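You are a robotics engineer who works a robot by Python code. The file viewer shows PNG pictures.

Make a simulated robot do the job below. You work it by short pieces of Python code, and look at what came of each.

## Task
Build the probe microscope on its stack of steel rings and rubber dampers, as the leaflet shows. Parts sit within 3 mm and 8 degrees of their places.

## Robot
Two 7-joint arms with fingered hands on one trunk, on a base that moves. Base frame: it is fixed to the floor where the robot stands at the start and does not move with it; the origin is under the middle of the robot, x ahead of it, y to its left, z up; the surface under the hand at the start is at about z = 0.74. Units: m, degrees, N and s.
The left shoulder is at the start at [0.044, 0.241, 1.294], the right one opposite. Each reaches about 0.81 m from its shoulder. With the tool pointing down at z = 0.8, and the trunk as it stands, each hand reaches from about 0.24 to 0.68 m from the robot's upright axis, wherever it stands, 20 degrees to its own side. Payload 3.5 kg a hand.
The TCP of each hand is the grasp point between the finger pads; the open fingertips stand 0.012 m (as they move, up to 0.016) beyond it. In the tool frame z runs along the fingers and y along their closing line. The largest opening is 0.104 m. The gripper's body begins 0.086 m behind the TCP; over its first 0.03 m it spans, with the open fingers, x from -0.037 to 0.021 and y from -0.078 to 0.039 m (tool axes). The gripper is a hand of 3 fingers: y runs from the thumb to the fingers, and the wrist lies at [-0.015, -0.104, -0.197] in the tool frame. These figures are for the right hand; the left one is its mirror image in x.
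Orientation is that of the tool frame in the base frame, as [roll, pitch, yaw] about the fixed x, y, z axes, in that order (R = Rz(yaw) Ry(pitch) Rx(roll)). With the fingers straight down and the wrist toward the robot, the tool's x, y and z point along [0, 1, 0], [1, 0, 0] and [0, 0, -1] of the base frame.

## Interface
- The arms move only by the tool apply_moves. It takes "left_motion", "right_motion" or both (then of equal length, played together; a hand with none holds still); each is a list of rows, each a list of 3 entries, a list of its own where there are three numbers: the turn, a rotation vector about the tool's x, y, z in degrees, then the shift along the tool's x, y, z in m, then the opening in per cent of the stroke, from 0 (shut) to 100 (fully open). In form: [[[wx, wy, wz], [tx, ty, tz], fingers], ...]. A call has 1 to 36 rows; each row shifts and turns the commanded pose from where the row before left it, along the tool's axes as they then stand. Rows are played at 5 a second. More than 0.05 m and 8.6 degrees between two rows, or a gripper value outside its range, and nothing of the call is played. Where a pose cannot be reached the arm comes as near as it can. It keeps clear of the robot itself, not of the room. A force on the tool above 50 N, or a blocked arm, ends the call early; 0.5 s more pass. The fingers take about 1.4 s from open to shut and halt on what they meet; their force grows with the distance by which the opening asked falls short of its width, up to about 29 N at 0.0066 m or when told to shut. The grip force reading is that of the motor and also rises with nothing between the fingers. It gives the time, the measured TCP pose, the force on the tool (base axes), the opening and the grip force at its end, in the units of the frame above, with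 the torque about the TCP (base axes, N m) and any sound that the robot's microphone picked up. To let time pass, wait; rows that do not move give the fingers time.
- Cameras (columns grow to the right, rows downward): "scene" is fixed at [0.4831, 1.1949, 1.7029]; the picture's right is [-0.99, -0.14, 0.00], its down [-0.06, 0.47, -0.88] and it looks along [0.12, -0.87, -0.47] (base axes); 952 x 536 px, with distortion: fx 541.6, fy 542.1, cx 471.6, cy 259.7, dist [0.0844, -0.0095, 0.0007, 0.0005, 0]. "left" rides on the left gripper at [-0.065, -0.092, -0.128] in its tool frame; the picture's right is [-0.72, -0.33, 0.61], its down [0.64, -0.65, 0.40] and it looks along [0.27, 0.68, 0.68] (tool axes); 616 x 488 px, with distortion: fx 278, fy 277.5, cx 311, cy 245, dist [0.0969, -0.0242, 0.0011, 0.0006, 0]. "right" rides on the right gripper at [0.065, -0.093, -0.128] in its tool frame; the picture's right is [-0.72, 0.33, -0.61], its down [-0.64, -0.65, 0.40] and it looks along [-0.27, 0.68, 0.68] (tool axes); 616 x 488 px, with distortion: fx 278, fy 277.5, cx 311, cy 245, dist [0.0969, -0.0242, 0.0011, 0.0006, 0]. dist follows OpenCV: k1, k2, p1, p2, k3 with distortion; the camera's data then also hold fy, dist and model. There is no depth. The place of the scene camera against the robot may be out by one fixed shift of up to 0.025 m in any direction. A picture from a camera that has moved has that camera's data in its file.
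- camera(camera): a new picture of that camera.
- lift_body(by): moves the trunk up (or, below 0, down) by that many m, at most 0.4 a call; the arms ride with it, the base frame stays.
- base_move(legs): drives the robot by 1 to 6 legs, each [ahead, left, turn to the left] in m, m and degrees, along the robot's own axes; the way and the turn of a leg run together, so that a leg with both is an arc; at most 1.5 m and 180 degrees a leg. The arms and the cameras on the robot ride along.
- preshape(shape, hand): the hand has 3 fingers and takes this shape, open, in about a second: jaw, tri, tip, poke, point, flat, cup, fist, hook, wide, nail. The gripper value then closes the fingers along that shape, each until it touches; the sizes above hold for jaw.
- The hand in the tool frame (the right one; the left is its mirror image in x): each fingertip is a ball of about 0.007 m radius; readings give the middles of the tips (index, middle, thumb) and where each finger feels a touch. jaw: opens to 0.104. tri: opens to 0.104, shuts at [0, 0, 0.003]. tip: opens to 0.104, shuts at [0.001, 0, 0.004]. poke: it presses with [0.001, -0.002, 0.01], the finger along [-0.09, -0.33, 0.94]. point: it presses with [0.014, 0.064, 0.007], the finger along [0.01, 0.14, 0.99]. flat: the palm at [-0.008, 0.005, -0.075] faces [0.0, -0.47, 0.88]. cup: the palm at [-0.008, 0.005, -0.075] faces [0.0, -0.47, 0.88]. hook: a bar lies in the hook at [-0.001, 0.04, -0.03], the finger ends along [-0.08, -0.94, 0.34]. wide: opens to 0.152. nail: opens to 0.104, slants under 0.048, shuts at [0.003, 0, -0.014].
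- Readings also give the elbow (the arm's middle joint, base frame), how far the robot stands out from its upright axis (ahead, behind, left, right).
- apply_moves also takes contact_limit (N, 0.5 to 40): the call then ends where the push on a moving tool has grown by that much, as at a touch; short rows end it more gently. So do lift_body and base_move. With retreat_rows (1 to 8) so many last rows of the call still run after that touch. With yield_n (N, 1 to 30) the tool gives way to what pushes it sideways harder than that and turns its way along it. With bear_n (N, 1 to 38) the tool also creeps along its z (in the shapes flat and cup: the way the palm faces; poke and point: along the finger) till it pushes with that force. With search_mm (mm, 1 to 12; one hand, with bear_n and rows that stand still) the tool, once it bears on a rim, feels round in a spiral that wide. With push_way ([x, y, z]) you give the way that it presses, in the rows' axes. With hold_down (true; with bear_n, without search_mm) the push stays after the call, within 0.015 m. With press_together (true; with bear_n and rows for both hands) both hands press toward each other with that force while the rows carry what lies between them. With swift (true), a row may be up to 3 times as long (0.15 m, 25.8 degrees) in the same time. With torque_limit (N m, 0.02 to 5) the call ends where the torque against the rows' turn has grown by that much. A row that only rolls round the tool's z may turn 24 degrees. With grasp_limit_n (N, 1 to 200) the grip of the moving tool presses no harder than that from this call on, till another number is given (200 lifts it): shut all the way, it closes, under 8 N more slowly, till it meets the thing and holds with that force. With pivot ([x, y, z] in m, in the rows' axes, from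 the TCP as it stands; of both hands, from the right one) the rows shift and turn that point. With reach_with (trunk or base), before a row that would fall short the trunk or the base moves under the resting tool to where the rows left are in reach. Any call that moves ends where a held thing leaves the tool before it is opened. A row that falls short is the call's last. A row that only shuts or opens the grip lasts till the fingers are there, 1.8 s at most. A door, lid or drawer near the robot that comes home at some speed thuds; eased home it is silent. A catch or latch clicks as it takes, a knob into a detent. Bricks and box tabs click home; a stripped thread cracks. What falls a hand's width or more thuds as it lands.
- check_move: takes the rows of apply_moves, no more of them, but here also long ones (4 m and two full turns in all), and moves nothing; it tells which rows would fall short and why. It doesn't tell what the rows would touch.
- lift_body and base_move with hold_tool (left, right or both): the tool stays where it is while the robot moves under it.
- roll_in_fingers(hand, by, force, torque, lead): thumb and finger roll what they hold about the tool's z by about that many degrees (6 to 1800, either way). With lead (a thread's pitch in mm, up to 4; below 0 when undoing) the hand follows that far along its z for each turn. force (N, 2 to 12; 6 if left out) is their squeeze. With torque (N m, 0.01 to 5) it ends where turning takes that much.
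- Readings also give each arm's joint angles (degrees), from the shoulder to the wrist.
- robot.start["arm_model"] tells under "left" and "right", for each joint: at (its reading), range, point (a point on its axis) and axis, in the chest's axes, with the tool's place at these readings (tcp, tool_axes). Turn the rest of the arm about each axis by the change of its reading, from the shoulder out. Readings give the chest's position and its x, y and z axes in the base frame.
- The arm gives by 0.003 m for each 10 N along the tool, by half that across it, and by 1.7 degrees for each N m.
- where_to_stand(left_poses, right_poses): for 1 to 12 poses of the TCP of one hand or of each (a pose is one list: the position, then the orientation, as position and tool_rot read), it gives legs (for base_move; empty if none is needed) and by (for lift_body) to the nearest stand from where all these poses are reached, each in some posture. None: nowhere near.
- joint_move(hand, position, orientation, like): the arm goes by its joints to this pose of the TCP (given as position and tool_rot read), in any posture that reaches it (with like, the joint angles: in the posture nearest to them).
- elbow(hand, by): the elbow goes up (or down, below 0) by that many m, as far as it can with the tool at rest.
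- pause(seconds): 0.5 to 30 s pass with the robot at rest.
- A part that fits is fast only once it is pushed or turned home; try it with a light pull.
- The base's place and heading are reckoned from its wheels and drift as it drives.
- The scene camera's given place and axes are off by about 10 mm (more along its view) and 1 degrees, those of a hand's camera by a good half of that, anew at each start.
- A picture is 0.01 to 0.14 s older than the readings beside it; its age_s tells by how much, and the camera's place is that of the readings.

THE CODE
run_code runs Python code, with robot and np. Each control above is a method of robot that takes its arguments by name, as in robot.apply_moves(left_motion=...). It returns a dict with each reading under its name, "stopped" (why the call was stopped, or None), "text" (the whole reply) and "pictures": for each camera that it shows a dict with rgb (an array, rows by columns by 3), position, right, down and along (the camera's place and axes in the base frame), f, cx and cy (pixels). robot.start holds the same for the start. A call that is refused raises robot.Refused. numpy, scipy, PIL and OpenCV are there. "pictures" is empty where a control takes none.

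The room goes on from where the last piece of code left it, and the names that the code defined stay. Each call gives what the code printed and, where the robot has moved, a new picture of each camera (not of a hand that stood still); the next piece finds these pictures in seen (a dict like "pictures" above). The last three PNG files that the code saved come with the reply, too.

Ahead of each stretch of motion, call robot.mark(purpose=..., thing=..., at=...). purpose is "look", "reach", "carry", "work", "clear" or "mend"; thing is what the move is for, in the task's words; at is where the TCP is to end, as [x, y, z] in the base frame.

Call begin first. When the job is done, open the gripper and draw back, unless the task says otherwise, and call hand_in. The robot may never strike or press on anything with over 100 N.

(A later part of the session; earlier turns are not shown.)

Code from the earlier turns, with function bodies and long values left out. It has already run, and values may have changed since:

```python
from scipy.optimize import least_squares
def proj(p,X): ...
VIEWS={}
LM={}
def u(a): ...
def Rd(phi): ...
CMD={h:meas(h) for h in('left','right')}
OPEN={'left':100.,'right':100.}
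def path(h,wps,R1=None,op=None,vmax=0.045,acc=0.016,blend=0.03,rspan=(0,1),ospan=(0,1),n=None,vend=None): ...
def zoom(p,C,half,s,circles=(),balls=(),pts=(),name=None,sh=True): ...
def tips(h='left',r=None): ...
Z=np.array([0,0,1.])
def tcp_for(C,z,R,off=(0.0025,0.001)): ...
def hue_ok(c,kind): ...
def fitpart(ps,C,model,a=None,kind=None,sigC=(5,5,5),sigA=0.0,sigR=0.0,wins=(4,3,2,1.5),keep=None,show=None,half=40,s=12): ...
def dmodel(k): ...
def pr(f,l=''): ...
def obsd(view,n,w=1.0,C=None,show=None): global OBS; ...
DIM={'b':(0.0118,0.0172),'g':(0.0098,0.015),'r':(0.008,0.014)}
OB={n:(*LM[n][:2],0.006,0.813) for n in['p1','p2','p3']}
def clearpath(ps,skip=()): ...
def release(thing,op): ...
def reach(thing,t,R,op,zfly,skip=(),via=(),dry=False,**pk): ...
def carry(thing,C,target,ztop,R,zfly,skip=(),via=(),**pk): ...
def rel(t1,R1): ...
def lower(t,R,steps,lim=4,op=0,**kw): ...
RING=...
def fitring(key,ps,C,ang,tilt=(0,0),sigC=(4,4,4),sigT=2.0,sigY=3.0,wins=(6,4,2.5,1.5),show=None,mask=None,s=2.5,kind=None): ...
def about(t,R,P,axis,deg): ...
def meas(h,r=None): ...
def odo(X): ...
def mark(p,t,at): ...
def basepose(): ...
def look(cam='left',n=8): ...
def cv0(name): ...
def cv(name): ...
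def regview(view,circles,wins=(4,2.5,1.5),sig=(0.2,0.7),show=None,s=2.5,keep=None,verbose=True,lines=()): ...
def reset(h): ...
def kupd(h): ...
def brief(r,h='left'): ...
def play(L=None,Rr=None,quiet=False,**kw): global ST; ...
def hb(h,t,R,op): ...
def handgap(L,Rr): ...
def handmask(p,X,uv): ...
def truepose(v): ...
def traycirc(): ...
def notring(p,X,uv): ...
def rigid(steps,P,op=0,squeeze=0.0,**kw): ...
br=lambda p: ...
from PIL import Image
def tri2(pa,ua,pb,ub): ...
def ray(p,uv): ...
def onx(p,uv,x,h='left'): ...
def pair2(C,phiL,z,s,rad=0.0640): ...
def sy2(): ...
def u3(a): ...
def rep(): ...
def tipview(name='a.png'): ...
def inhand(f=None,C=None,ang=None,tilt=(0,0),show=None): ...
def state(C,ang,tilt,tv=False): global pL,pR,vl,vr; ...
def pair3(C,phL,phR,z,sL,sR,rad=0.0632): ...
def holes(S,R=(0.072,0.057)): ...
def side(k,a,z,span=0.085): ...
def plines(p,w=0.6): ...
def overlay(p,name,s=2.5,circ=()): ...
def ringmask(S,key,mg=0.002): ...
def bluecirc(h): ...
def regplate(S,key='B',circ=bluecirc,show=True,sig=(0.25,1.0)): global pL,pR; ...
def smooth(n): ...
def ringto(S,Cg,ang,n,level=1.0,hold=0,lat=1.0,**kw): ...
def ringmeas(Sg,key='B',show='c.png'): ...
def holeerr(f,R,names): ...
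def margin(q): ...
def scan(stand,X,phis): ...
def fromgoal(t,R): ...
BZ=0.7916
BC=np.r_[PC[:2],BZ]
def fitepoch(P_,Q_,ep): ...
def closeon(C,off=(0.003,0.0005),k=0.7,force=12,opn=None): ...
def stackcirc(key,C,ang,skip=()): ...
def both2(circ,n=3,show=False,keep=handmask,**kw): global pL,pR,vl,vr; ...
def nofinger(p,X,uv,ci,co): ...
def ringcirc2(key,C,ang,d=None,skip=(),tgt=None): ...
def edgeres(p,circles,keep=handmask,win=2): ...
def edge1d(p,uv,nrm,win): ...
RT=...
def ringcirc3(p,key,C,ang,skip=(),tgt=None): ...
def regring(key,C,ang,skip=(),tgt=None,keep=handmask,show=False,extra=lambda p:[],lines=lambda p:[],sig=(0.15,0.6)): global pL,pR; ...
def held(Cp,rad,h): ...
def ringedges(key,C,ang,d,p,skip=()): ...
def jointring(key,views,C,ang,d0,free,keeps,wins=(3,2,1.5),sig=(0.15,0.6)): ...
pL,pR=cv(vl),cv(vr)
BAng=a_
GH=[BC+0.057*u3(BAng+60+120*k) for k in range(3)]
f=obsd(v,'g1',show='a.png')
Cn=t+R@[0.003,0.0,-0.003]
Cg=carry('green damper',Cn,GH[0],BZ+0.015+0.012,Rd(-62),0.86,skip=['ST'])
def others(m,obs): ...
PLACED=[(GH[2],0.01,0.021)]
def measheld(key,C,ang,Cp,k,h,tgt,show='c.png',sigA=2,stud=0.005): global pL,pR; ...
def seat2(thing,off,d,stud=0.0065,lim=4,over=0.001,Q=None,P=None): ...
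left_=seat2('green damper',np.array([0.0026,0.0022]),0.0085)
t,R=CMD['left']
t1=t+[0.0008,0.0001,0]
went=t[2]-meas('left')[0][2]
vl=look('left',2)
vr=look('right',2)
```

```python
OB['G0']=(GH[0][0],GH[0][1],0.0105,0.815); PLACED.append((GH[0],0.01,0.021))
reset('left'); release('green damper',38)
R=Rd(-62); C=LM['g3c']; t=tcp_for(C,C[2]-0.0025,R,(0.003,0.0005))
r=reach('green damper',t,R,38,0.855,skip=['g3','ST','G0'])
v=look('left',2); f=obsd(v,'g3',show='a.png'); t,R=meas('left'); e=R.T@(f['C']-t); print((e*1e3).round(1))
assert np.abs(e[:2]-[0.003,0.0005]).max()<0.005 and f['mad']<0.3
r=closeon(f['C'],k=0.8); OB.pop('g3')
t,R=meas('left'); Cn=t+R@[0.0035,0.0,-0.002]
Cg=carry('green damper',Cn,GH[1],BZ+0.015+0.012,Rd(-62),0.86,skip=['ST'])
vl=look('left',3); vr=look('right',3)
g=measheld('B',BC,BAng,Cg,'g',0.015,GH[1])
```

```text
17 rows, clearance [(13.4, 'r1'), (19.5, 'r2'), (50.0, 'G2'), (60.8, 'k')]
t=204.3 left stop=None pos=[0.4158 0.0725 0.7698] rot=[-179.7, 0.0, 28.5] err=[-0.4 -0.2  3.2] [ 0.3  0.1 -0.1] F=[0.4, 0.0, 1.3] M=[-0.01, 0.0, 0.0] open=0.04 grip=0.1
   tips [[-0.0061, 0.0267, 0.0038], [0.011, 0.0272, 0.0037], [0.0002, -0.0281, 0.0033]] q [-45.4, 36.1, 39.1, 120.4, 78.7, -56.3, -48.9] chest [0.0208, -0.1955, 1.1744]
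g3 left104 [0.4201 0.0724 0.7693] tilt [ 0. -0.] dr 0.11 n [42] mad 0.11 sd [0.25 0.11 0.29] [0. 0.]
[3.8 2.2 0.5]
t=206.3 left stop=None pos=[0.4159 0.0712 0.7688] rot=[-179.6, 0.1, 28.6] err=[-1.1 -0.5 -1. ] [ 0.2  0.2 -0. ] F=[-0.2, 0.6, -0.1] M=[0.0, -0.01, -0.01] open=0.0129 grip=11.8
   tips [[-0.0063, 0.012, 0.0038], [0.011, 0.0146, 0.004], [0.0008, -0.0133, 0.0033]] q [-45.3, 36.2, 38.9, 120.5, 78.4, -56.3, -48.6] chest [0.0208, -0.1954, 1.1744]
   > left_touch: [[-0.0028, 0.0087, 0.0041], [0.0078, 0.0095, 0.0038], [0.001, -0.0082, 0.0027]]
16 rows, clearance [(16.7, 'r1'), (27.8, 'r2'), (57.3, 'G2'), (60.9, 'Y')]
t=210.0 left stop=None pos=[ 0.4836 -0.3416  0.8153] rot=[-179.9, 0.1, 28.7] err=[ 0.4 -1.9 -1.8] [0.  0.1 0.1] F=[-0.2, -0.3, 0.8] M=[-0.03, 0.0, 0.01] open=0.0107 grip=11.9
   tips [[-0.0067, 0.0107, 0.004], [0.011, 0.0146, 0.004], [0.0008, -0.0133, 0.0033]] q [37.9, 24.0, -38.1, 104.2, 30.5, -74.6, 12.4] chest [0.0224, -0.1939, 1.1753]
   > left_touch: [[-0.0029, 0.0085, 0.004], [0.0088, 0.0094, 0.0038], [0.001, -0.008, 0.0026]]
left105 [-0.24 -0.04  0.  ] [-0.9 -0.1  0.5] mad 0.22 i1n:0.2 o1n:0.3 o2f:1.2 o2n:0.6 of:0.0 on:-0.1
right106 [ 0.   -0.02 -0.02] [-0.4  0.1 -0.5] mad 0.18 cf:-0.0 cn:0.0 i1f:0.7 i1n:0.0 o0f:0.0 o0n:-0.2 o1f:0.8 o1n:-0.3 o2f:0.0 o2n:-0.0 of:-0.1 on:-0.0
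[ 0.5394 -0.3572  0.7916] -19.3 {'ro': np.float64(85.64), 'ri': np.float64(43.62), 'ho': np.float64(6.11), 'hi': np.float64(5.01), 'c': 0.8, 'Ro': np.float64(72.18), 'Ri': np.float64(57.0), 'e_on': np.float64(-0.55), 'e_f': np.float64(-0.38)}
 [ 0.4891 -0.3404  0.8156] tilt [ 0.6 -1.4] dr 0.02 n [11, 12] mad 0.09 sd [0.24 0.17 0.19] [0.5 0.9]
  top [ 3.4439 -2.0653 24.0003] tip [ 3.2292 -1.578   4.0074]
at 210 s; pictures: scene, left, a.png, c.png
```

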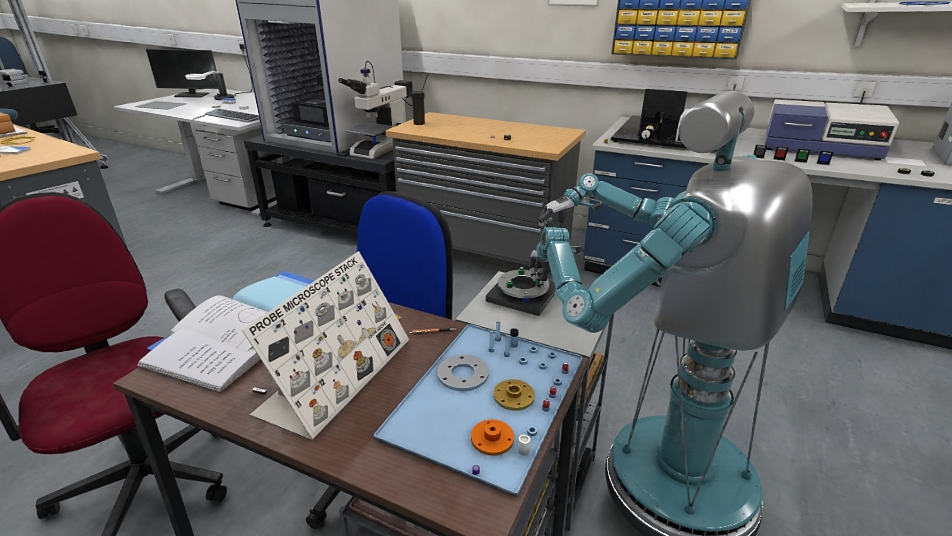

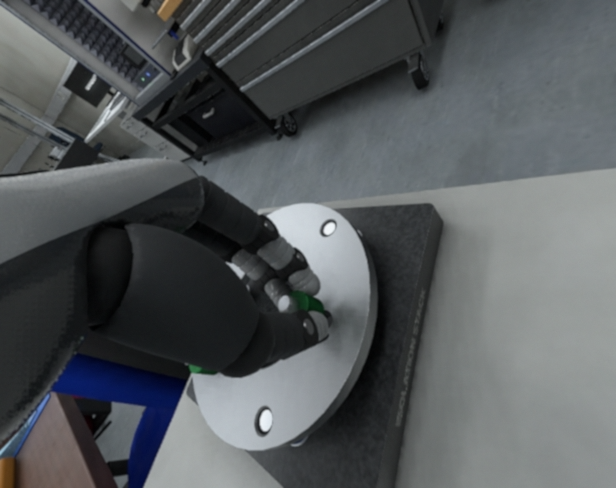

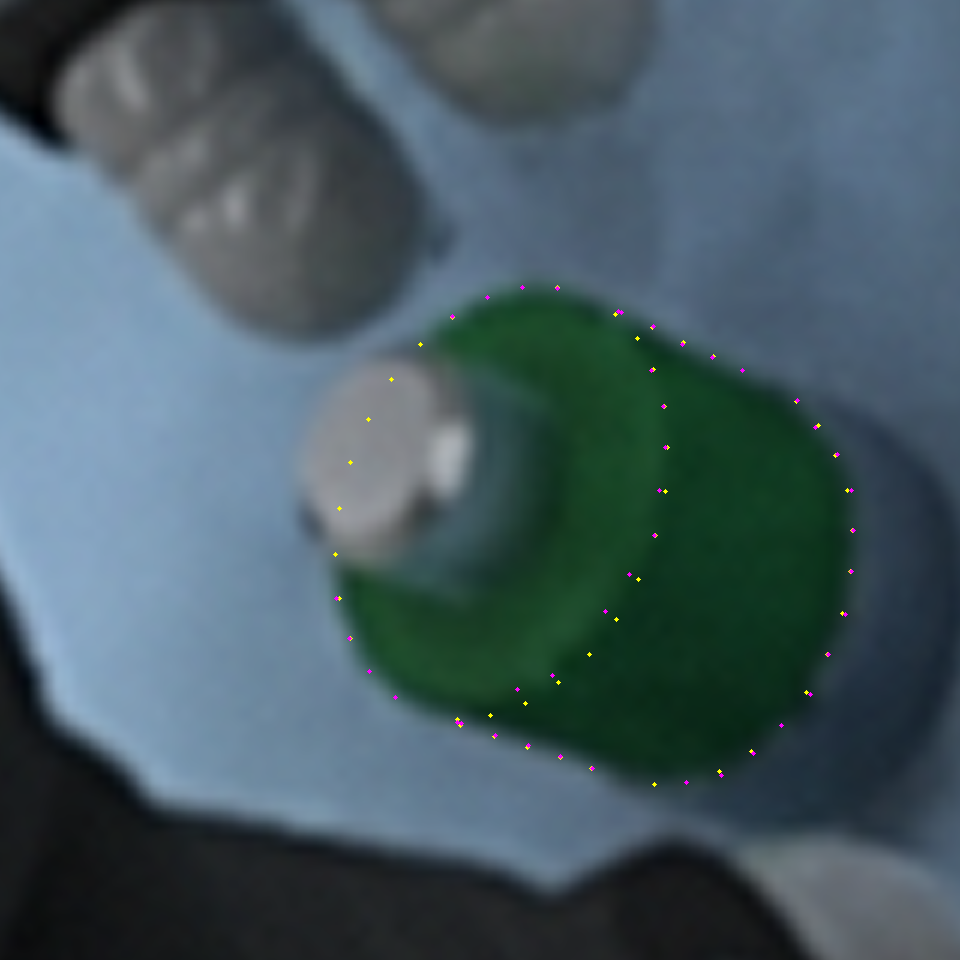

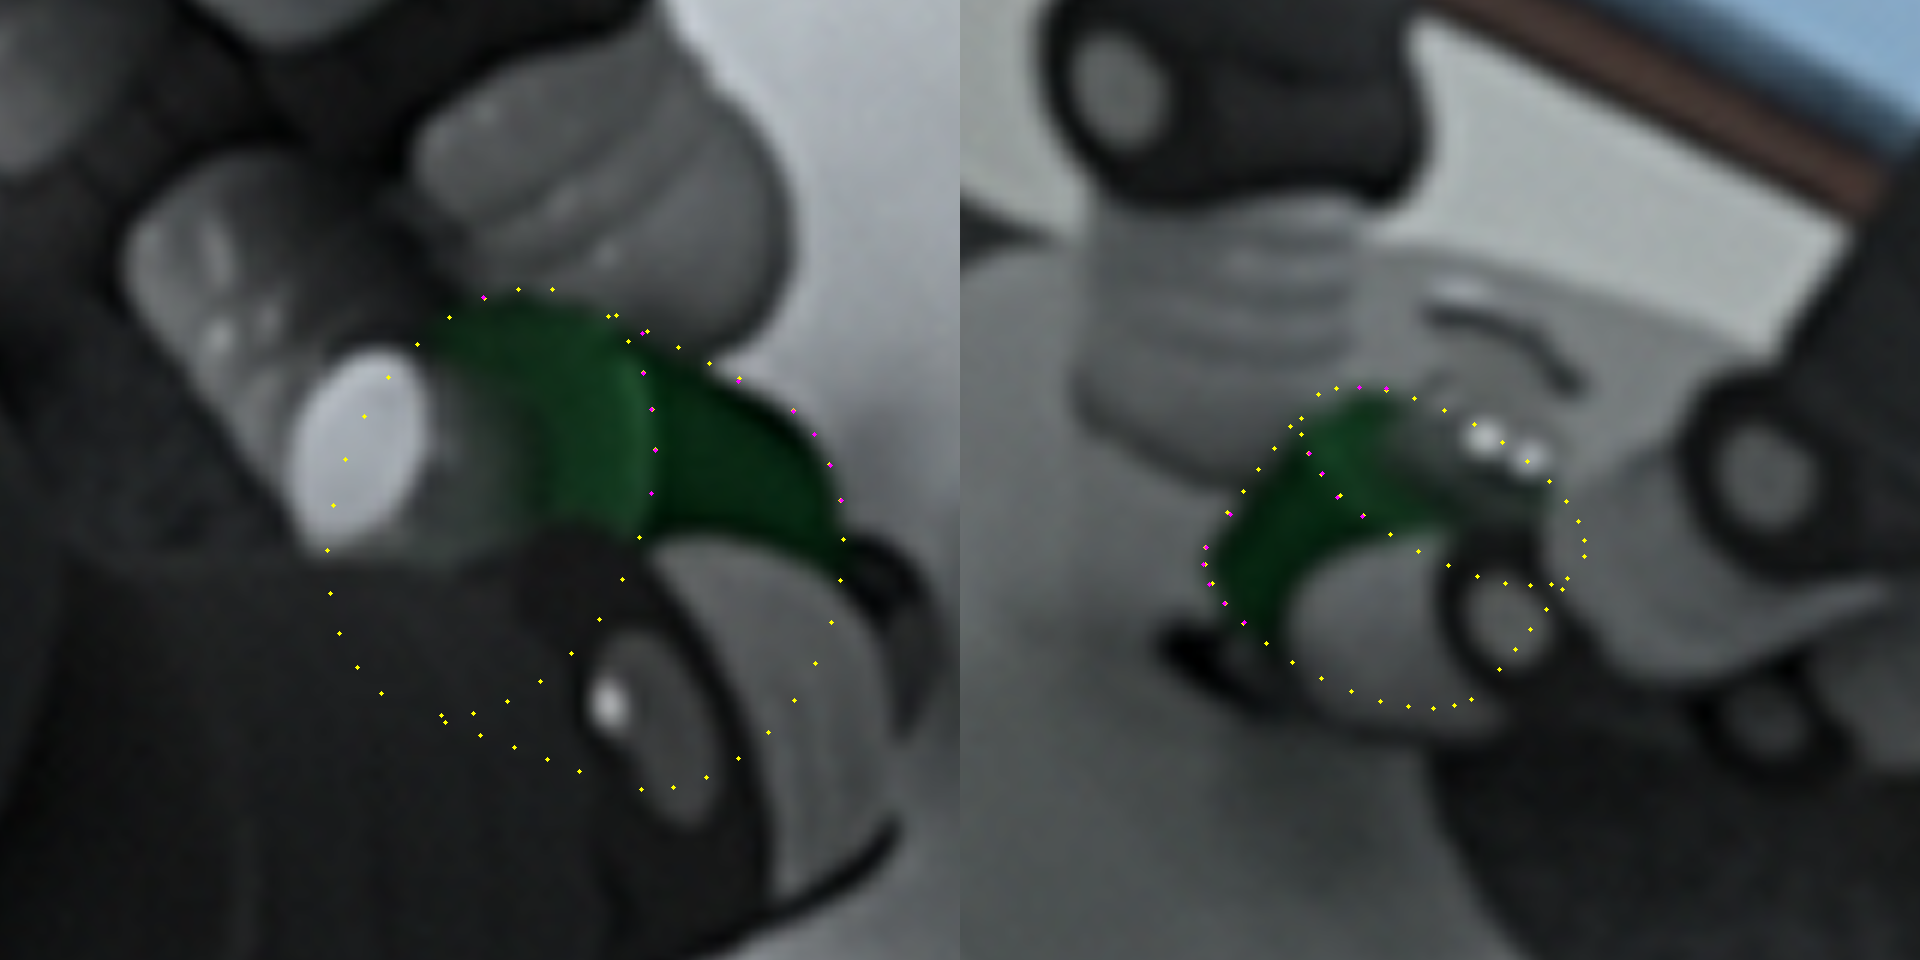

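```python
left_=seat2('green damper',np.array([0.0030,-0.0017]),0.0085,stud=0.0058)
vl=look('left',2); vr=look('right',2)
g=measheld('B',BC,BAng,GH[1]+(0.0155+left_)*Z,'g',0.015,GH[1])
```

```text
t=211.4 left stop=None pos=[ 0.4792 -0.3382  0.8065] rot=[-180.0, 0.1, 28.6] err=[-1.2  0.3  0. ] [-0.1  0.  -0. ] F=[-0.3, -0.2, 1.3] M=[-0.03, 0.01, -0.01] open=0.011 grip=12.1
   tips [[-0.0067, 0.0107, 0.004], [0.011, 0.0146, 0.004], [-0.0007, -0.0141, 0.0031]] q [36.6, 24.3, -38.3, 104.4, 29.9, -73.5, 12.4] chest [0.0225, -0.194, 1.1752]
   > left_touch: [[-0.0029, 0.008, 0.0046], [0.0086, 0.0096, 0.0039], [0.0011, -0.0077, 0.0027]]
expected 8.5 went down 8.8
left107 [-0.08 -0.16 -0.06] [ 0.1 -0.5  1.1] mad 0.16 o1n:0.4 o2n:0.5 of:0.1 on:-0.0
right108 [ 0.02 -0.03  0.05] [-0.5  0.  -0.3] mad 0.21 cf:-0.4 cn:0.0 o0f:-0.1 o0n:0.0 o1f:-0.0 o1n:-0.6 o2f:-0.0 o2n:-0.0 of:-0.1 on:-0.1
[ 0.5394 -0.3572  0.7916] -19.3 {'ro': np.float64(85.64), 'ri': np.float64(43.62), 'ho': np.float64(6.11), 'hi': np.float64(5.01), 'c': 0.8, 'Ro': np.float64(72.18), 'Ri': np.float64(57.0), 'e_on': np.float64(-0.55), 'e_f': np.float64(-0.38)}
 [ 0.4859 -0.3381  0.8067] tilt [ 1.7 -1.3] dr -0.0 n [11, 16] mad 0.15 sd [0.24 0.2  0.21] [0.5 1. ]
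  top [ 0.2957  0.1741 15.0736] tip [-0.3115  0.6303 -4.912 ]
at 211 s; pictures: scene, left, c.png
```

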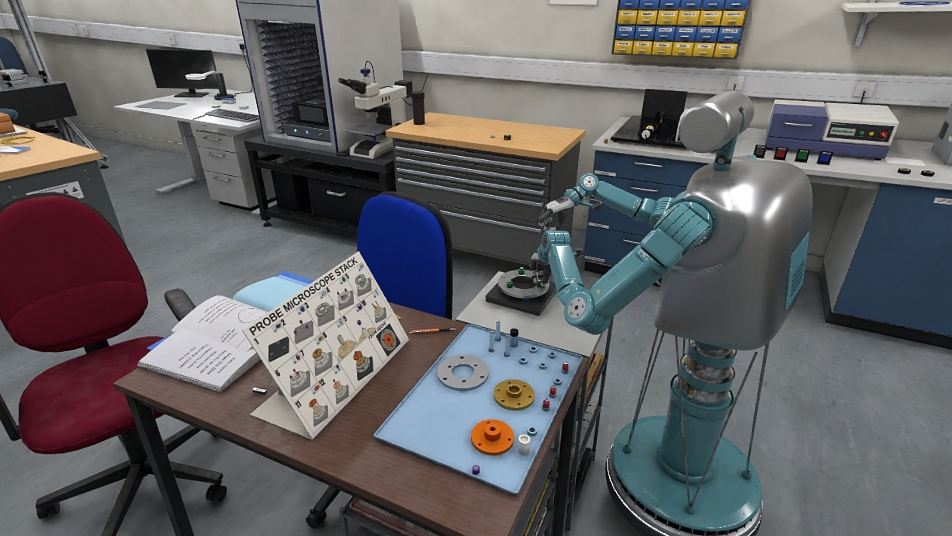

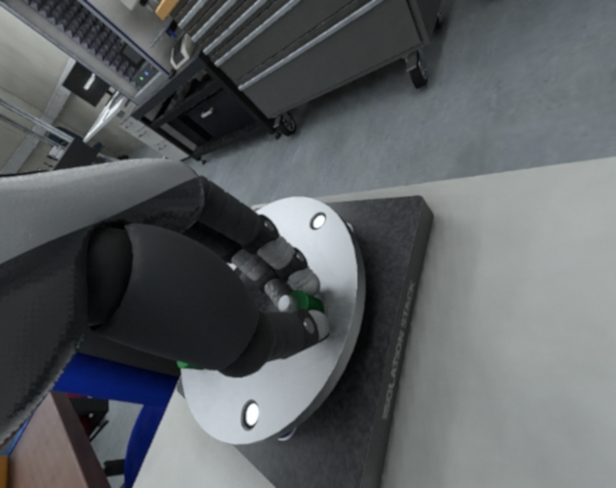

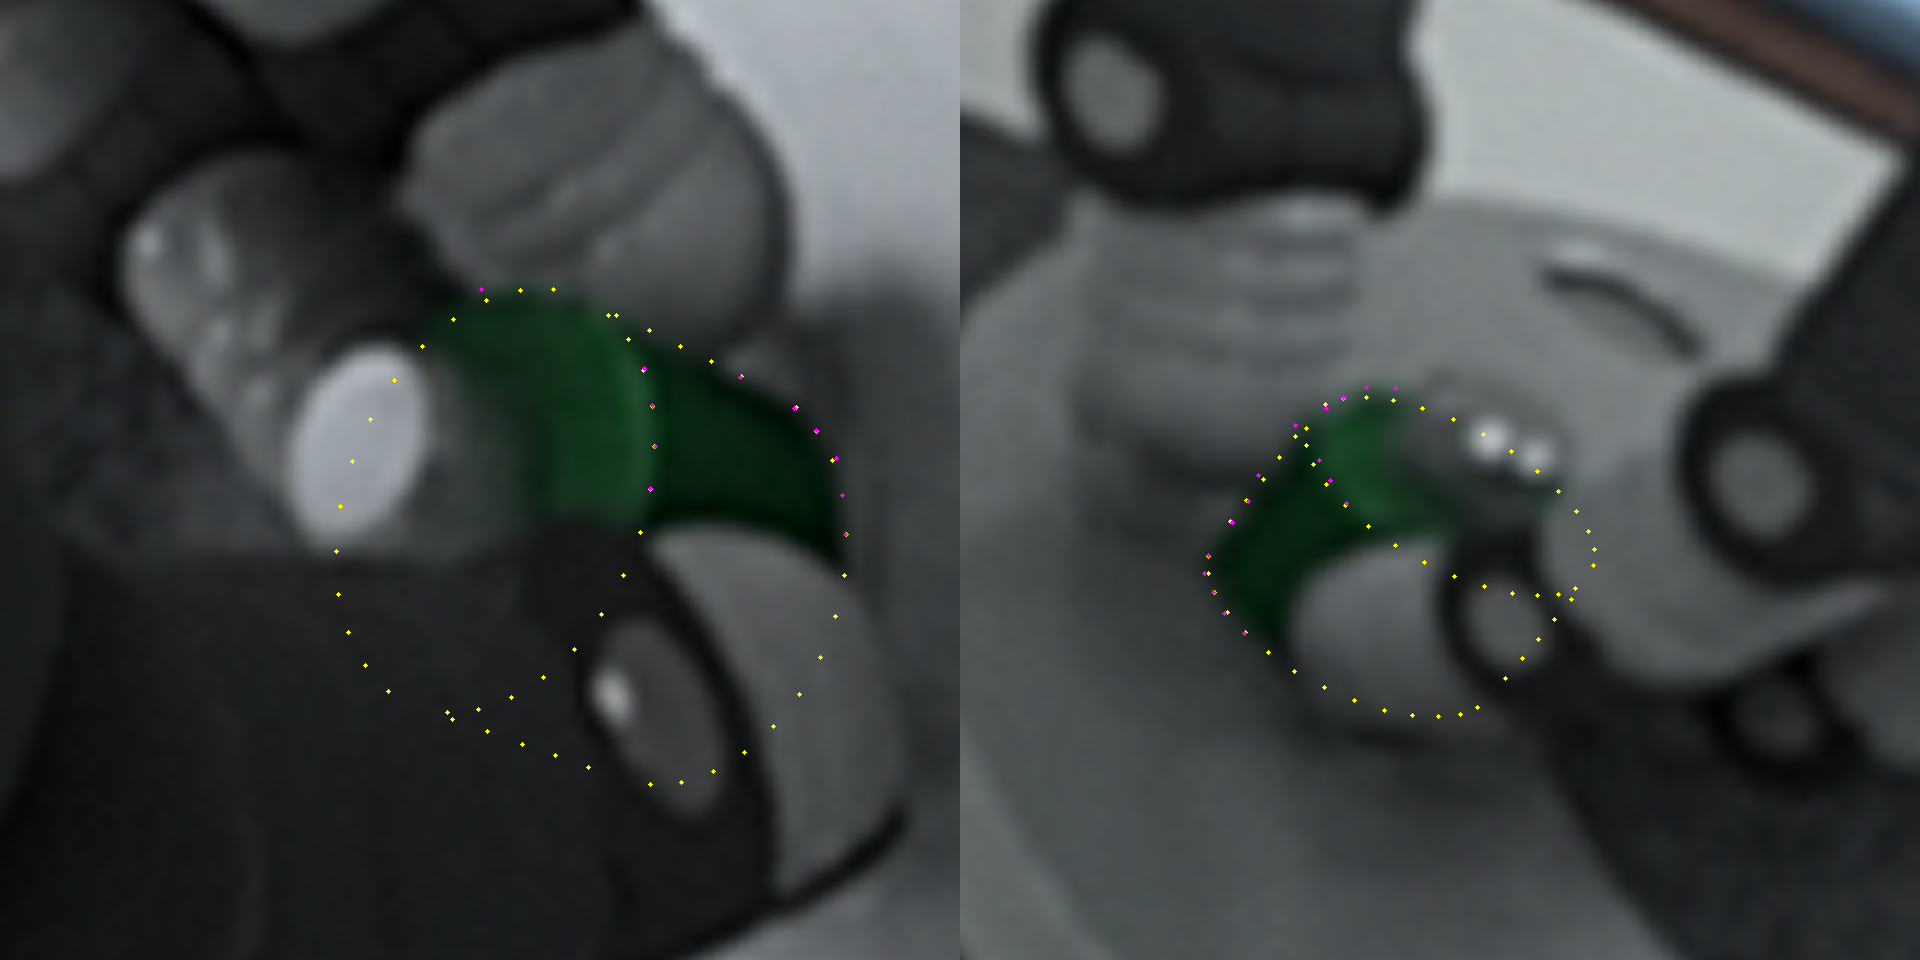

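```python
OB['G1']=(GH[1][0],GH[1][1],0.0105,0.815); PLACED.append((GH[1],0.01,0.021))
release('green damper',38)
SC=np.array([0.6713,0.0758,0.754]); SAng=42.8; R=Rd(-60); t0=CMD['left'][0]
t=tcp_for(SC,0.815,R,(0.001,0))
ps=path('left',[[t0[0],t0[1],0.862],[0.62,0.03,0.862],[t[0],t[1],0.835]],R,70,blend=0.04,acc=0.012,vend=0.009,rspan=(0.1,0.8),ospan=(0.6,1)); print(len(ps),clearpath(ps,['G1','ST']))
mark('reach','small steel ring',np.r_[t[:2],0.742]); r=play(ps)
ST=robot.preshape(shape='wide',hand='left'); OPEN['left']=100; print(ST['left_fingertips'],ST['left_opening'])
vl=look('left',3); pL=cv(vl)
fl=fitring('S',[pL],SC,SAng,sigT=0.1,sigC=(4,4,0.3),show='a.png')
T=tips('left'); Image.fromarray(np.hstack([zoom(pL,c,60,5,balls=[(c,0.007)]) for c in T[[0,2]]])).save('b.png')
```

```text
16 [(38.0, 'p2'), (38.4, 'p1'), (39.2, 'p3'), (45.1, 'G2')]
t=216.4 left stop=None pos=[0.6697 0.0766 0.8336] rot=[-179.7, 0.2, 30.7] err=[-0.7  1.3 -1.4] [0.2 0.3 0.1] F=[-0.6, -0.2, -0.4] M=[0.0, -0.01, -0.01] open=0.0729 grip=0.1
   tips [[-0.0054, 0.0429, 0.0041], [0.0107, 0.0427, 0.0037], [-0.0004, -0.045, 0.0035]] q [18.8, 62.8, 1.5, 68.8, 89.7, -67.7, -54.0] chest [0.0225, -0.1939, 1.1755]
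[[-0.0054, 0.082, -0.0123], [0.0119, 0.0818, -0.0116], [0.0001, -0.0832, -0.0141]] 0.1501
ring S [0.6722 0.0731 0.7547] ang 42.53 tilt [-0.13  0.07] dr [-0.08  1.25  0.29  0.12] n [224] mad [0.11] sd [0.07 0.04 0.14] [0.06 0.06 0.05]
at 217 s; pictures: scene, left, a.png, b.png
```

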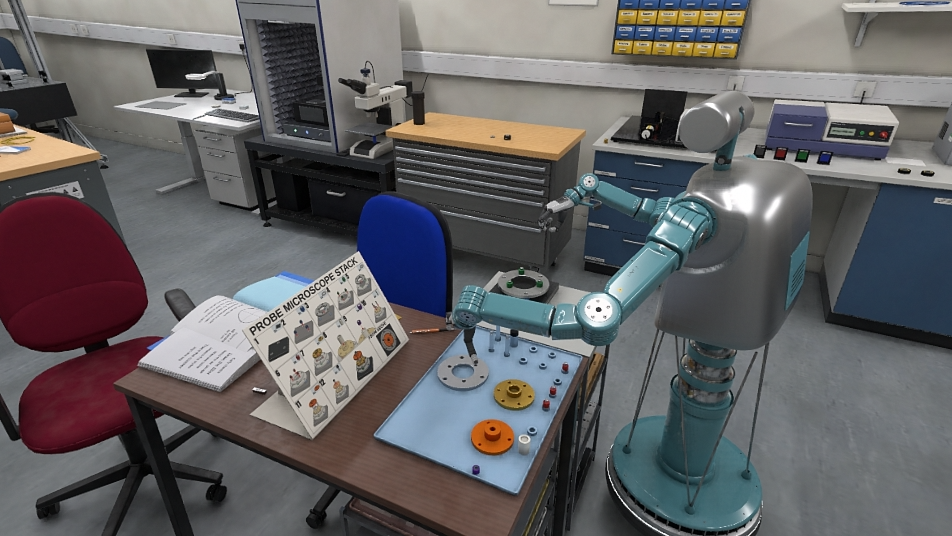

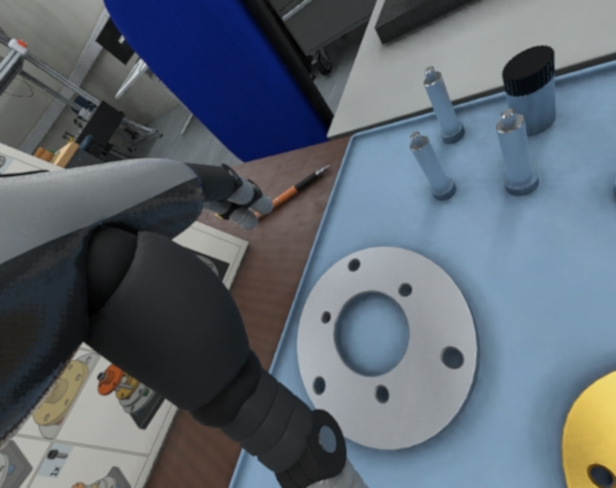

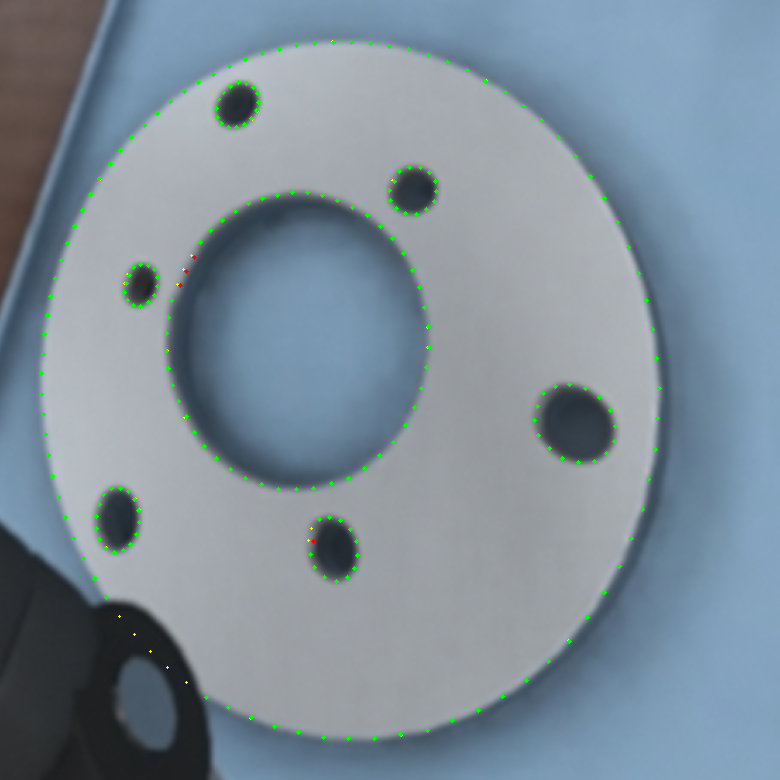

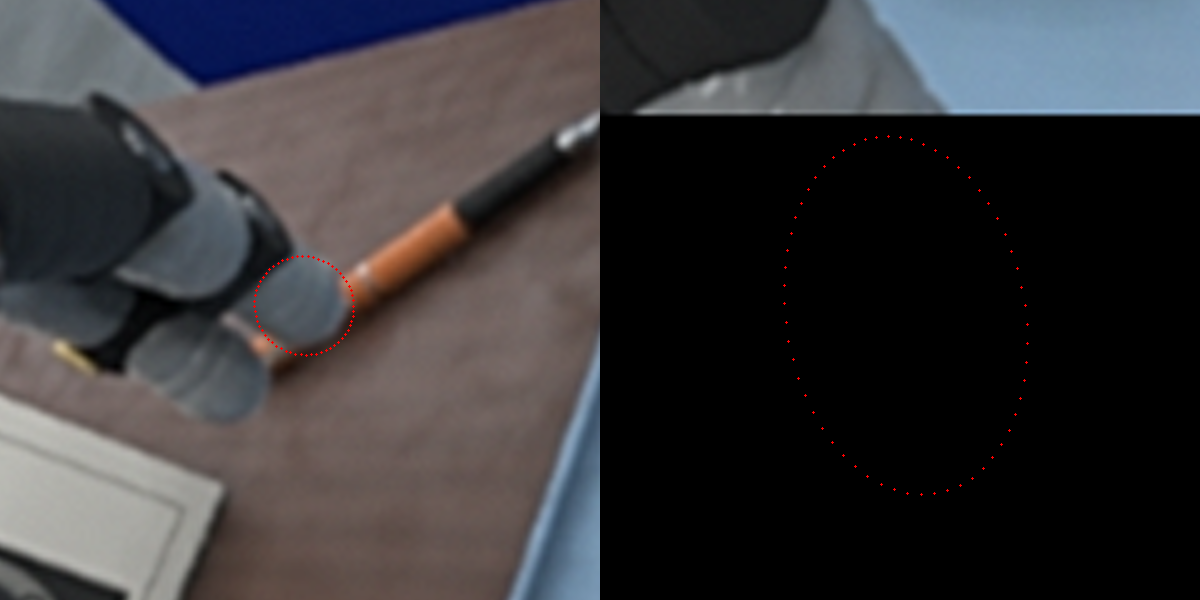

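```python
for x in(-0.008,-0.0095): print('thumb IP',onx(pL,(328,438),x).round(1))
SC=np.r_[fl['C'][:2],0.754]; SAng=fl['ang']; RING['S'].update(ri=0.0305,ho=0.0061)
t,R=meas('left'); t1,R1=rel(tcp_for(SC,0.755,Rd(-60),(0.0012,-0.0005)),Rd(-60))
ps=path('left',[t1],R1,96,acc=0.009,vend=0.007); r=play(ps)
vl=look('left',3); pL=cv(vl)
def widemask(p,X,uv):
    t,R=meas('left'); T=np.array(ST['left_fingertips']); segs=[(T[2],T[2]+[0,0.001,-0.024],0.0095),(T[2]+[0,0.001,-0.024],np.array([0,-0.052,-0.062]),0.0135),(np.array([0,-0.052,-0.062]),np.array([0,-0.03,-0.09]),0.021)]
    for k in(0,1): segs+=[(T[k],T[k]+[0,0,-0.015],0.008),(T[k]+[0,0,-0.015],np.array([T[k][0],0.03,-0.078]),0.011)]
    ok=np.ones(len(X),bool); d=X-p['position']; Ln=np.linalg.norm(d,axis=1); d=d/Ln[:,None]
    for a,b,r_ in segs:
        for s in np.linspace(0,1,7):
            e=R@(a+(b-a)*s)+t-p['position']; al=d@e; ok&=~((np.sqrt(np.maximum(e@e-al**2,0))<r_+0.001)&(al<Ln+0.004))
    return ok
fl=fitring('S',[pL],SC,SAng,sigT=0.1,sigC=(4,4,0.4),mask=widemask,show='a.png')
T=tips('left'); print(np.linalg.norm(T[:,:2]-fl['C'][:2],axis=1),T[:,2]); t,R=meas('left'); print(R.T@(fl['C']-t)*1e3)
```

```text
thumb IP [ -8.  -64.4 -28.6]
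thumb IP [ -9.5 -65.  -30.9]
t=219.0 left stop=None pos=[0.6712 0.0722 0.7575] rot=[179.6, -0.1, 30.5] err=[-0.8  0.9  1.8] [ 0.  -0.1 -0.1] F=[0.5, 0.5, -0.7] M=[-0.02, 0.0, 0.05] open=0.1454 grip=0.0
   tips [[-0.0053, 0.0795, -0.0114], [0.0108, 0.08, -0.0111], [0.0, -0.081, -0.0119]] q [22.9, 54.2, -2.2, 56.8, 87.0, -62.9, -65.0] chest [0.0225, -0.1939, 1.1755]
ring S [0.6718 0.0731 0.7547] ang 42.68 tilt [-0.16 -0.09] dr [-0.08  0.33  0.2   0.23] n [158] mad [0.11] sd [0.07 0.04 0.1 ] [0.05 0.05 0.04]
[0.0801 0.081  0.0806] [0.7694 0.7692 0.7688]
[ 0.9573 -0.4747  2.7637]
at 219 s; pictures: scene, left, a.png
```

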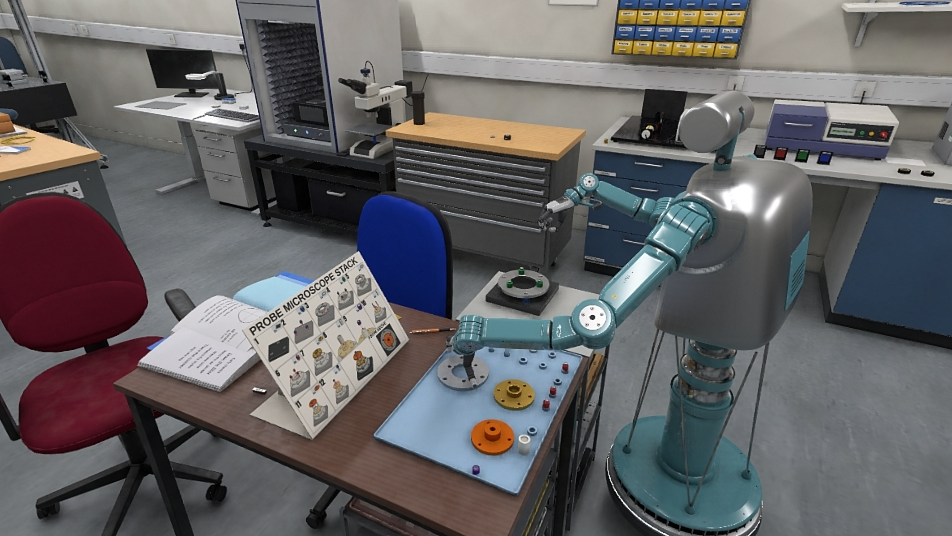

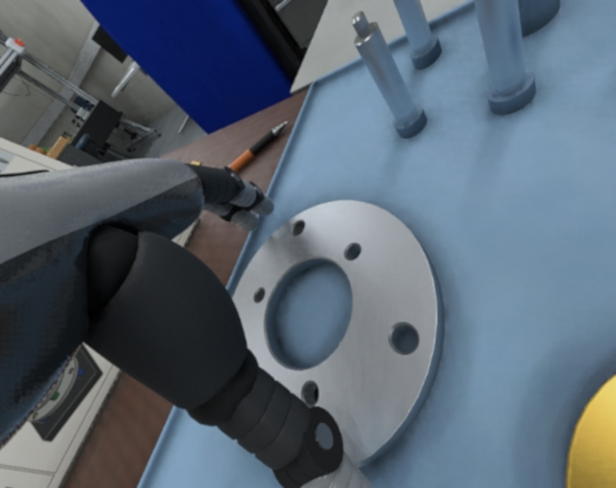

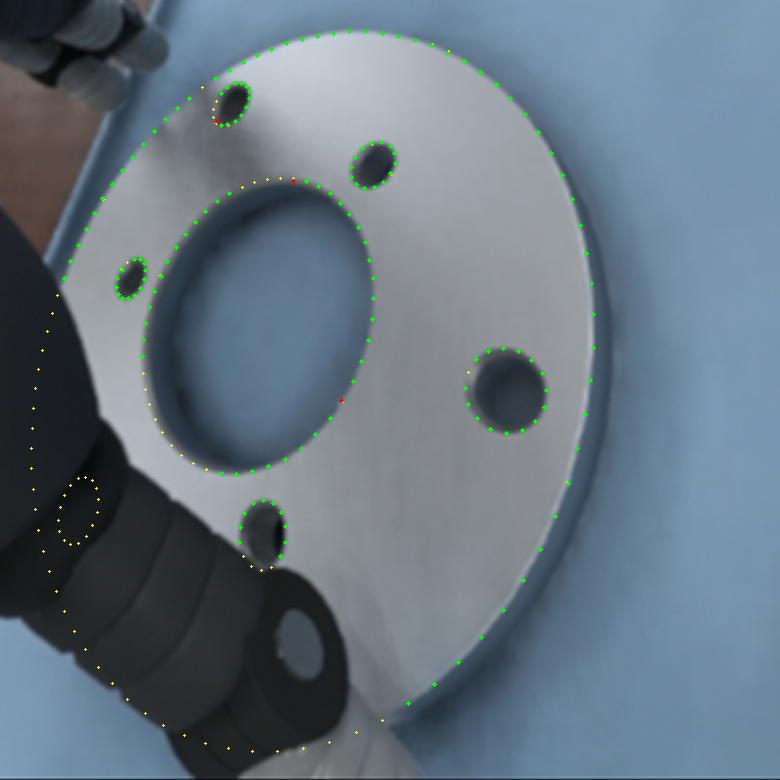

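```python
SC=np.r_[fl['C'][:2],0.754]; SAng=fl['ang']
p109=cv([k for k in VIEWS if k.startswith('left')][-2])
YC=np.r_[LM['Yc'][:2],0.754]
def fitcircle(p,C,r,arc=(-180,180),sig=0.004,kind=None,keep=None,wins=(8,5,3,2),n=80):
    x=np.zeros(2)
    for win in wins:
        a=np.linspace(*arc,n); U=np.array([u3(t) for t in a]); X=C+np.r_[x,0]+r*U; d=X-p['position']; fr_=(d@p['along'])/np.linalg.norm(d,axis=1)>0.5; X,U=X[fr_],U[fr_]
        uv=proj(p,X); t=proj(p,X+np.cross(Z,U)*1e-4)-uv; t/=np.linalg.norm(t,axis=1)[:,None]; nr=np.c_[-t[:,1],t[:,0]]; nr*=np.sign(((proj(p,X+U*1e-3)-uv)*nr).sum(1))[:,None]
        off,ok,ci,co=edge1d(p,uv,nr,win)
        if kind: ok&=hue_ok(ci,kind)
        if keep: ok&=keep(p,X,uv)
        M=(uv+nr*off[:,None])[ok]; N=nr[ok]; U=U[ok]
        o=least_squares(lambda x:np.r_[((proj(p,C+np.r_[x,0]+r*U)-M)*N).sum(1)/0.4,x/sig],x,loss='soft_l1',x_scale=1e-3); x=o.x
    print('circle',(x*1e3).round(2),'n',ok.sum(),'mad',np.median(np.abs(o.fun[:-2])*0.4).round(2)); return C+np.r_[x,0]
Y1=fitcircle(p109,YC,0.052,kind='y'); print(Y1,np.linalg.norm(Y1-SC),np.degrees(np.arctan2(*(Y1-SC)[1::-1])))
PHS=-52; R=Rd(PHS); TH=PHS+180
def nailpose(C,ph,z,rad=0.0495,s=0.0): 
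    R=Rd(ph); return np.r_[C[:2]-rad*u(ph)+s*u(ph+90),z]-R@[-0.0005,-0.0008,0],R
t1,R1=rel(*nailpose(SC,PHS,0.776)); t0=CMD['left'][0]
mark('reach','small steel ring',np.r_[t1[:2],0.7385])
ps=path('left',[t0+0.018*Z,t1],R1,72,blend=0.012,acc=0.010,ospan=(0.3,1)); r=play(ps,quiet=True)
ST=robot.preshape(shape='nail',hand='left'); OPEN['left']=100
t1=t1-0.023*Z
r=play([(t1+0.023*Z,R1,70),(t1+0.021*Z,R1,44),(t1+0.017*Z,R1,44),(t1+0.010*Z,R1,44),(t1+0.004*Z,R1,44),(t1,R1,44)])
vl=look('left',3); pL=cv(vl)
fl=fitring('S',[pL],SC,SAng,sigT=0.1,sigC=(4,4,0.4),mask=handmask,show='a.png')
T=tips('left'); print(np.linalg.norm(T[:,:2]-fl['C'][:2],axis=1),T[:,2]); t,R=meas('left'); print(R.T@(fl['C']-t)*1e3)
Y2=fitcircle(pL,Y1,0.052,kind='y')
```

```text
circle [ 1.09 -1.66] n 13 mad 0.05
[0.5292 0.1395 0.754 ] 0.15733040420898747 155.01831376437477
t=223.6 left stop=None pos=[0.6428 0.1106 0.7509] rot=[179.9, 0.1, 38.9] err=[ 0.  -0.5 -0.9] [-0.1 -0.   0.2] F=[-0.3, -0.7, -0.7] M=[0.01, 0.0, 0.01] open=0.0458 grip=0.0
   tips [[-0.0011, 0.0297, -0.014], [0.0089, -0.0036, -0.0479], [-0.0006, -0.0313, -0.0155]] q [5.0, 57.1, 8.1, 66.6, 89.1, -56.4, -56.7] chest [0.0225, -0.194, 1.1755]
ring S [0.6716 0.0742 0.7548] ang 42.7 tilt [-0.15 -0.09] dr [-0.12  0.3   0.09  0.17] n [136] mad [0.12] sd [0.14 0.09 0.14] [0.06 0.05 0.06]
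[0.0168 0.0509 0.0778] [0.765  0.7988 0.7663]
[ 0.0457 46.4773 -3.8406]
circle [-0.33  0.67] n 26 mad 0.14
at 224 s; pictures: scene, left, a.png
```

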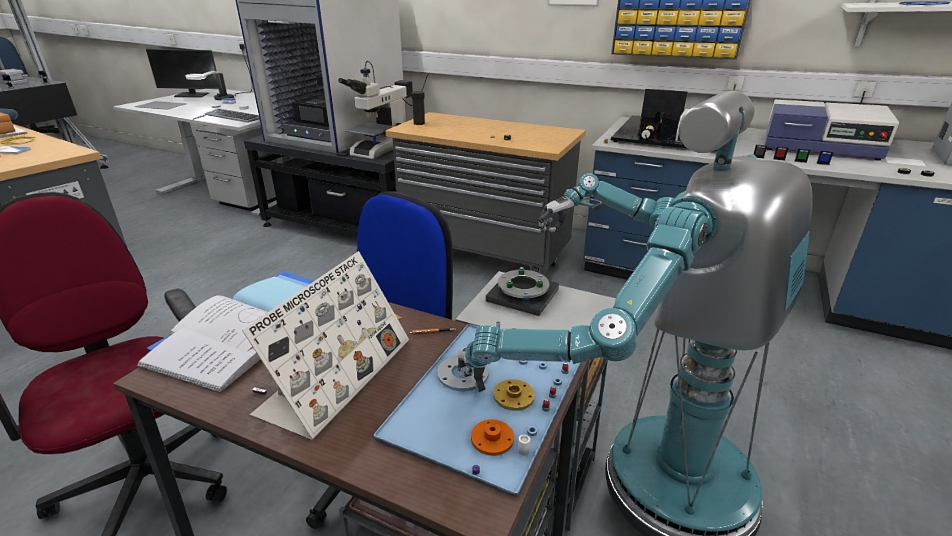

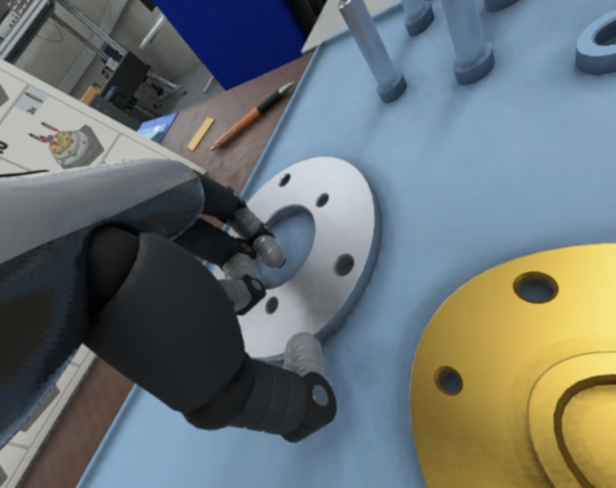

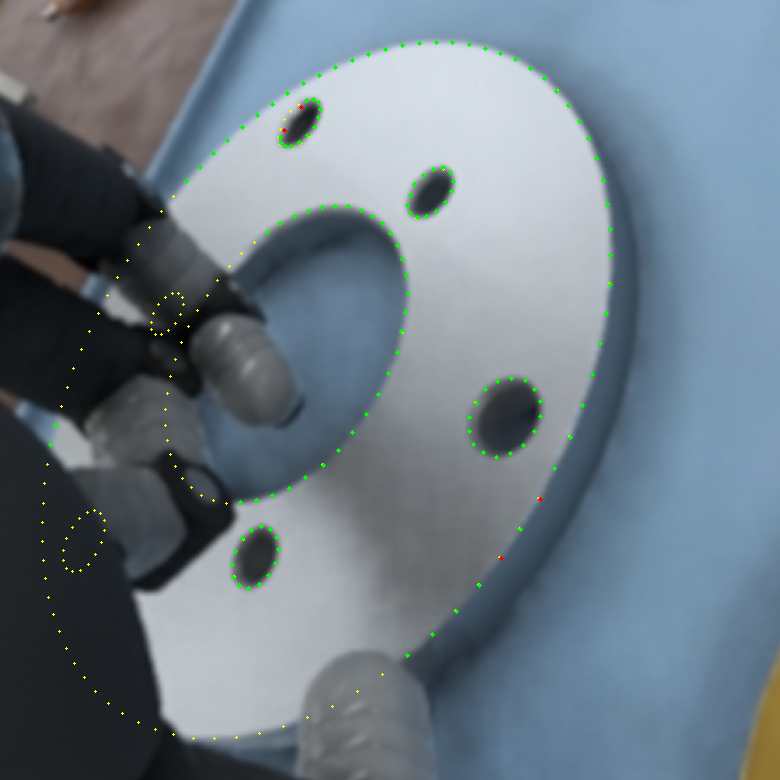

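```python
SC=np.r_[fl['C'][:2],0.754]; SAng=fl['ang']; e=u3(TH); n_=u3(TH+90)
t0,R0=CMD['left']; zt=meas('left')[0][2]; dz=zt-0.7385
t1=t0+0.0024*e-dz*Z
r=play([(t0+0.0024*e-0.003*Z,R0,44),(t0+0.0024*e-0.007*Z,R0,44),(t1+0.002*Z,R0,44),(t1,R0,44)],contact_limit=3,quiet=True)
if r['stopped']: reset('left')
t1,R0=CMD['left']
r=play([(t1,R0,44)]*3,bear_n=5)
r=play([(t1,R0,0)]*3,bear_n=5,grasp_limit_n=6,quiet=True)
r=play([(t1,R0,0)]*2,bear_n=5,grasp_limit_n=18)
T=tips('left'); print(np.linalg.norm(T[:,:2]-SC[:2],axis=1),T[:,2])
mark('work','small steel ring',meas('left')[0]+0.05*e+0.008*Z)
piv=np.r_[SC[:2]-0.069*u(TH),0.745]; t1,R0=CMD['left']; ax=np.cross(e,Z)
ps=[]
for k,zz in zip((0.0,0.12,0.35,0.62,0.86,1,1),(0.002,0.004,0.0045,0.0045,0.0045,0.0045,0.0045)):
    a,b=about(t1,R0,piv,ax,6.2*k); ps.append((a+zz*Z,b,0))
r=play(ps)
vl=look('left',3); pL=cv(vl)
fl=fitring('S',[pL],SC+0.0075*Z,SAng,tilt=-6.2*u(TH),sigT=2,sigC=(3,3,1.5),mask=handmask,show='a.png')
def lowpts(f,R=0.069):
    return [(a,round((f['C']+f['R']@(R*u3(a-f['ang']))-0.009*f['a'])[2]*1e3-745,1)) for a in(TH,166,190,TH+180)]
print(lowpts(fl))
```

```text
t=225.7 left stop=None pos=[0.6413 0.1147 0.7397] rot=[179.9, 0.0, 38.9] err=[0.1 1.4 0.4] [-0.1 -0.1  0.1] F=[-2.1, 0.0, 6.5] M=[0.07, 0.05, 0.0] open=0.0459 grip=0.1
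   tips [[-0.0011, 0.0297, -0.014], [0.0089, -0.0036, -0.0479], [-0.0006, -0.0313, -0.0155]] q [6.2, 55.7, 7.4, 64.0, 89.0, -55.9, -59.3] chest [0.0219, -0.1941, 1.1756]
   > left_mean force: [-1.01, -0.08, 3.08]
   > left_touch: [[-0.0046, 0.0267, -0.0063], -, [0.0028, -0.0248, -0.0059]]
t=227.7 left stop=None pos=[0.6407 0.1123 0.7376] rot=[179.8, 0.1, 38.9] err=[-0.5 -1.  -1.7] [-0.2 -0.1  0.1] F=[0.0, -3.4, 4.1] M=[-0.01, 0.01, -0.04] open=0.0337 grip=17.9
   tips [[-0.0024, 0.0225, -0.014], [0.0095, -0.0041, -0.0565], [-0.0021, -0.0251, -0.0157]] q [6.5, 55.5, 7.3, 63.8, 89.1, -56.0, -59.5] chest [0.0221, -0.1943, 1.1755]
   > left_touch: [[-0.0004, 0.0191, -0.0105], -, [0.0014, -0.0197, -0.0114]]
[0.0268 0.0541 0.0742] [0.7517 0.7941 0.7532]
t=229.3 left stop=None pos=[0.6413 0.1144 0.7512] rot=[-173.7, 0.1, 38.7] err=[ 0.7  2.  -3.7] [ 0.   0.1 -0.1] F=[-0.3, -1.4, -5.2] M=[0.01, 0.01, 0.01] open=0.0317 grip=18.0
   tips [[-0.0017, 0.023, -0.0139], [0.0091, -0.0028, -0.0592], [-0.0002, -0.0249, -0.0138]] q [8.9, 59.3, 2.7, 66.8, 84.1, -59.3, -50.6] chest [0.0223, -0.1953, 1.1738]
   > left_touch: [[0.0, 0.0192, -0.0112], -, [-0.0002, -0.0199, -0.0122]]
ring S [0.6726 0.0743 0.7641] ang 42.65 tilt [ 3.43 -5.41] dr [-0.26  0.36  0.1   0.18] n [121] mad [0.11] sd [0.16 0.11 0.19] [0.07 0.08 0.07]
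[(128, np.float64(17.7)), (166, np.float64(15.7)), (190, np.float64(13.0)), (308, np.float64(2.5))]
at 229 s; pictures: scene, left, a.png
```

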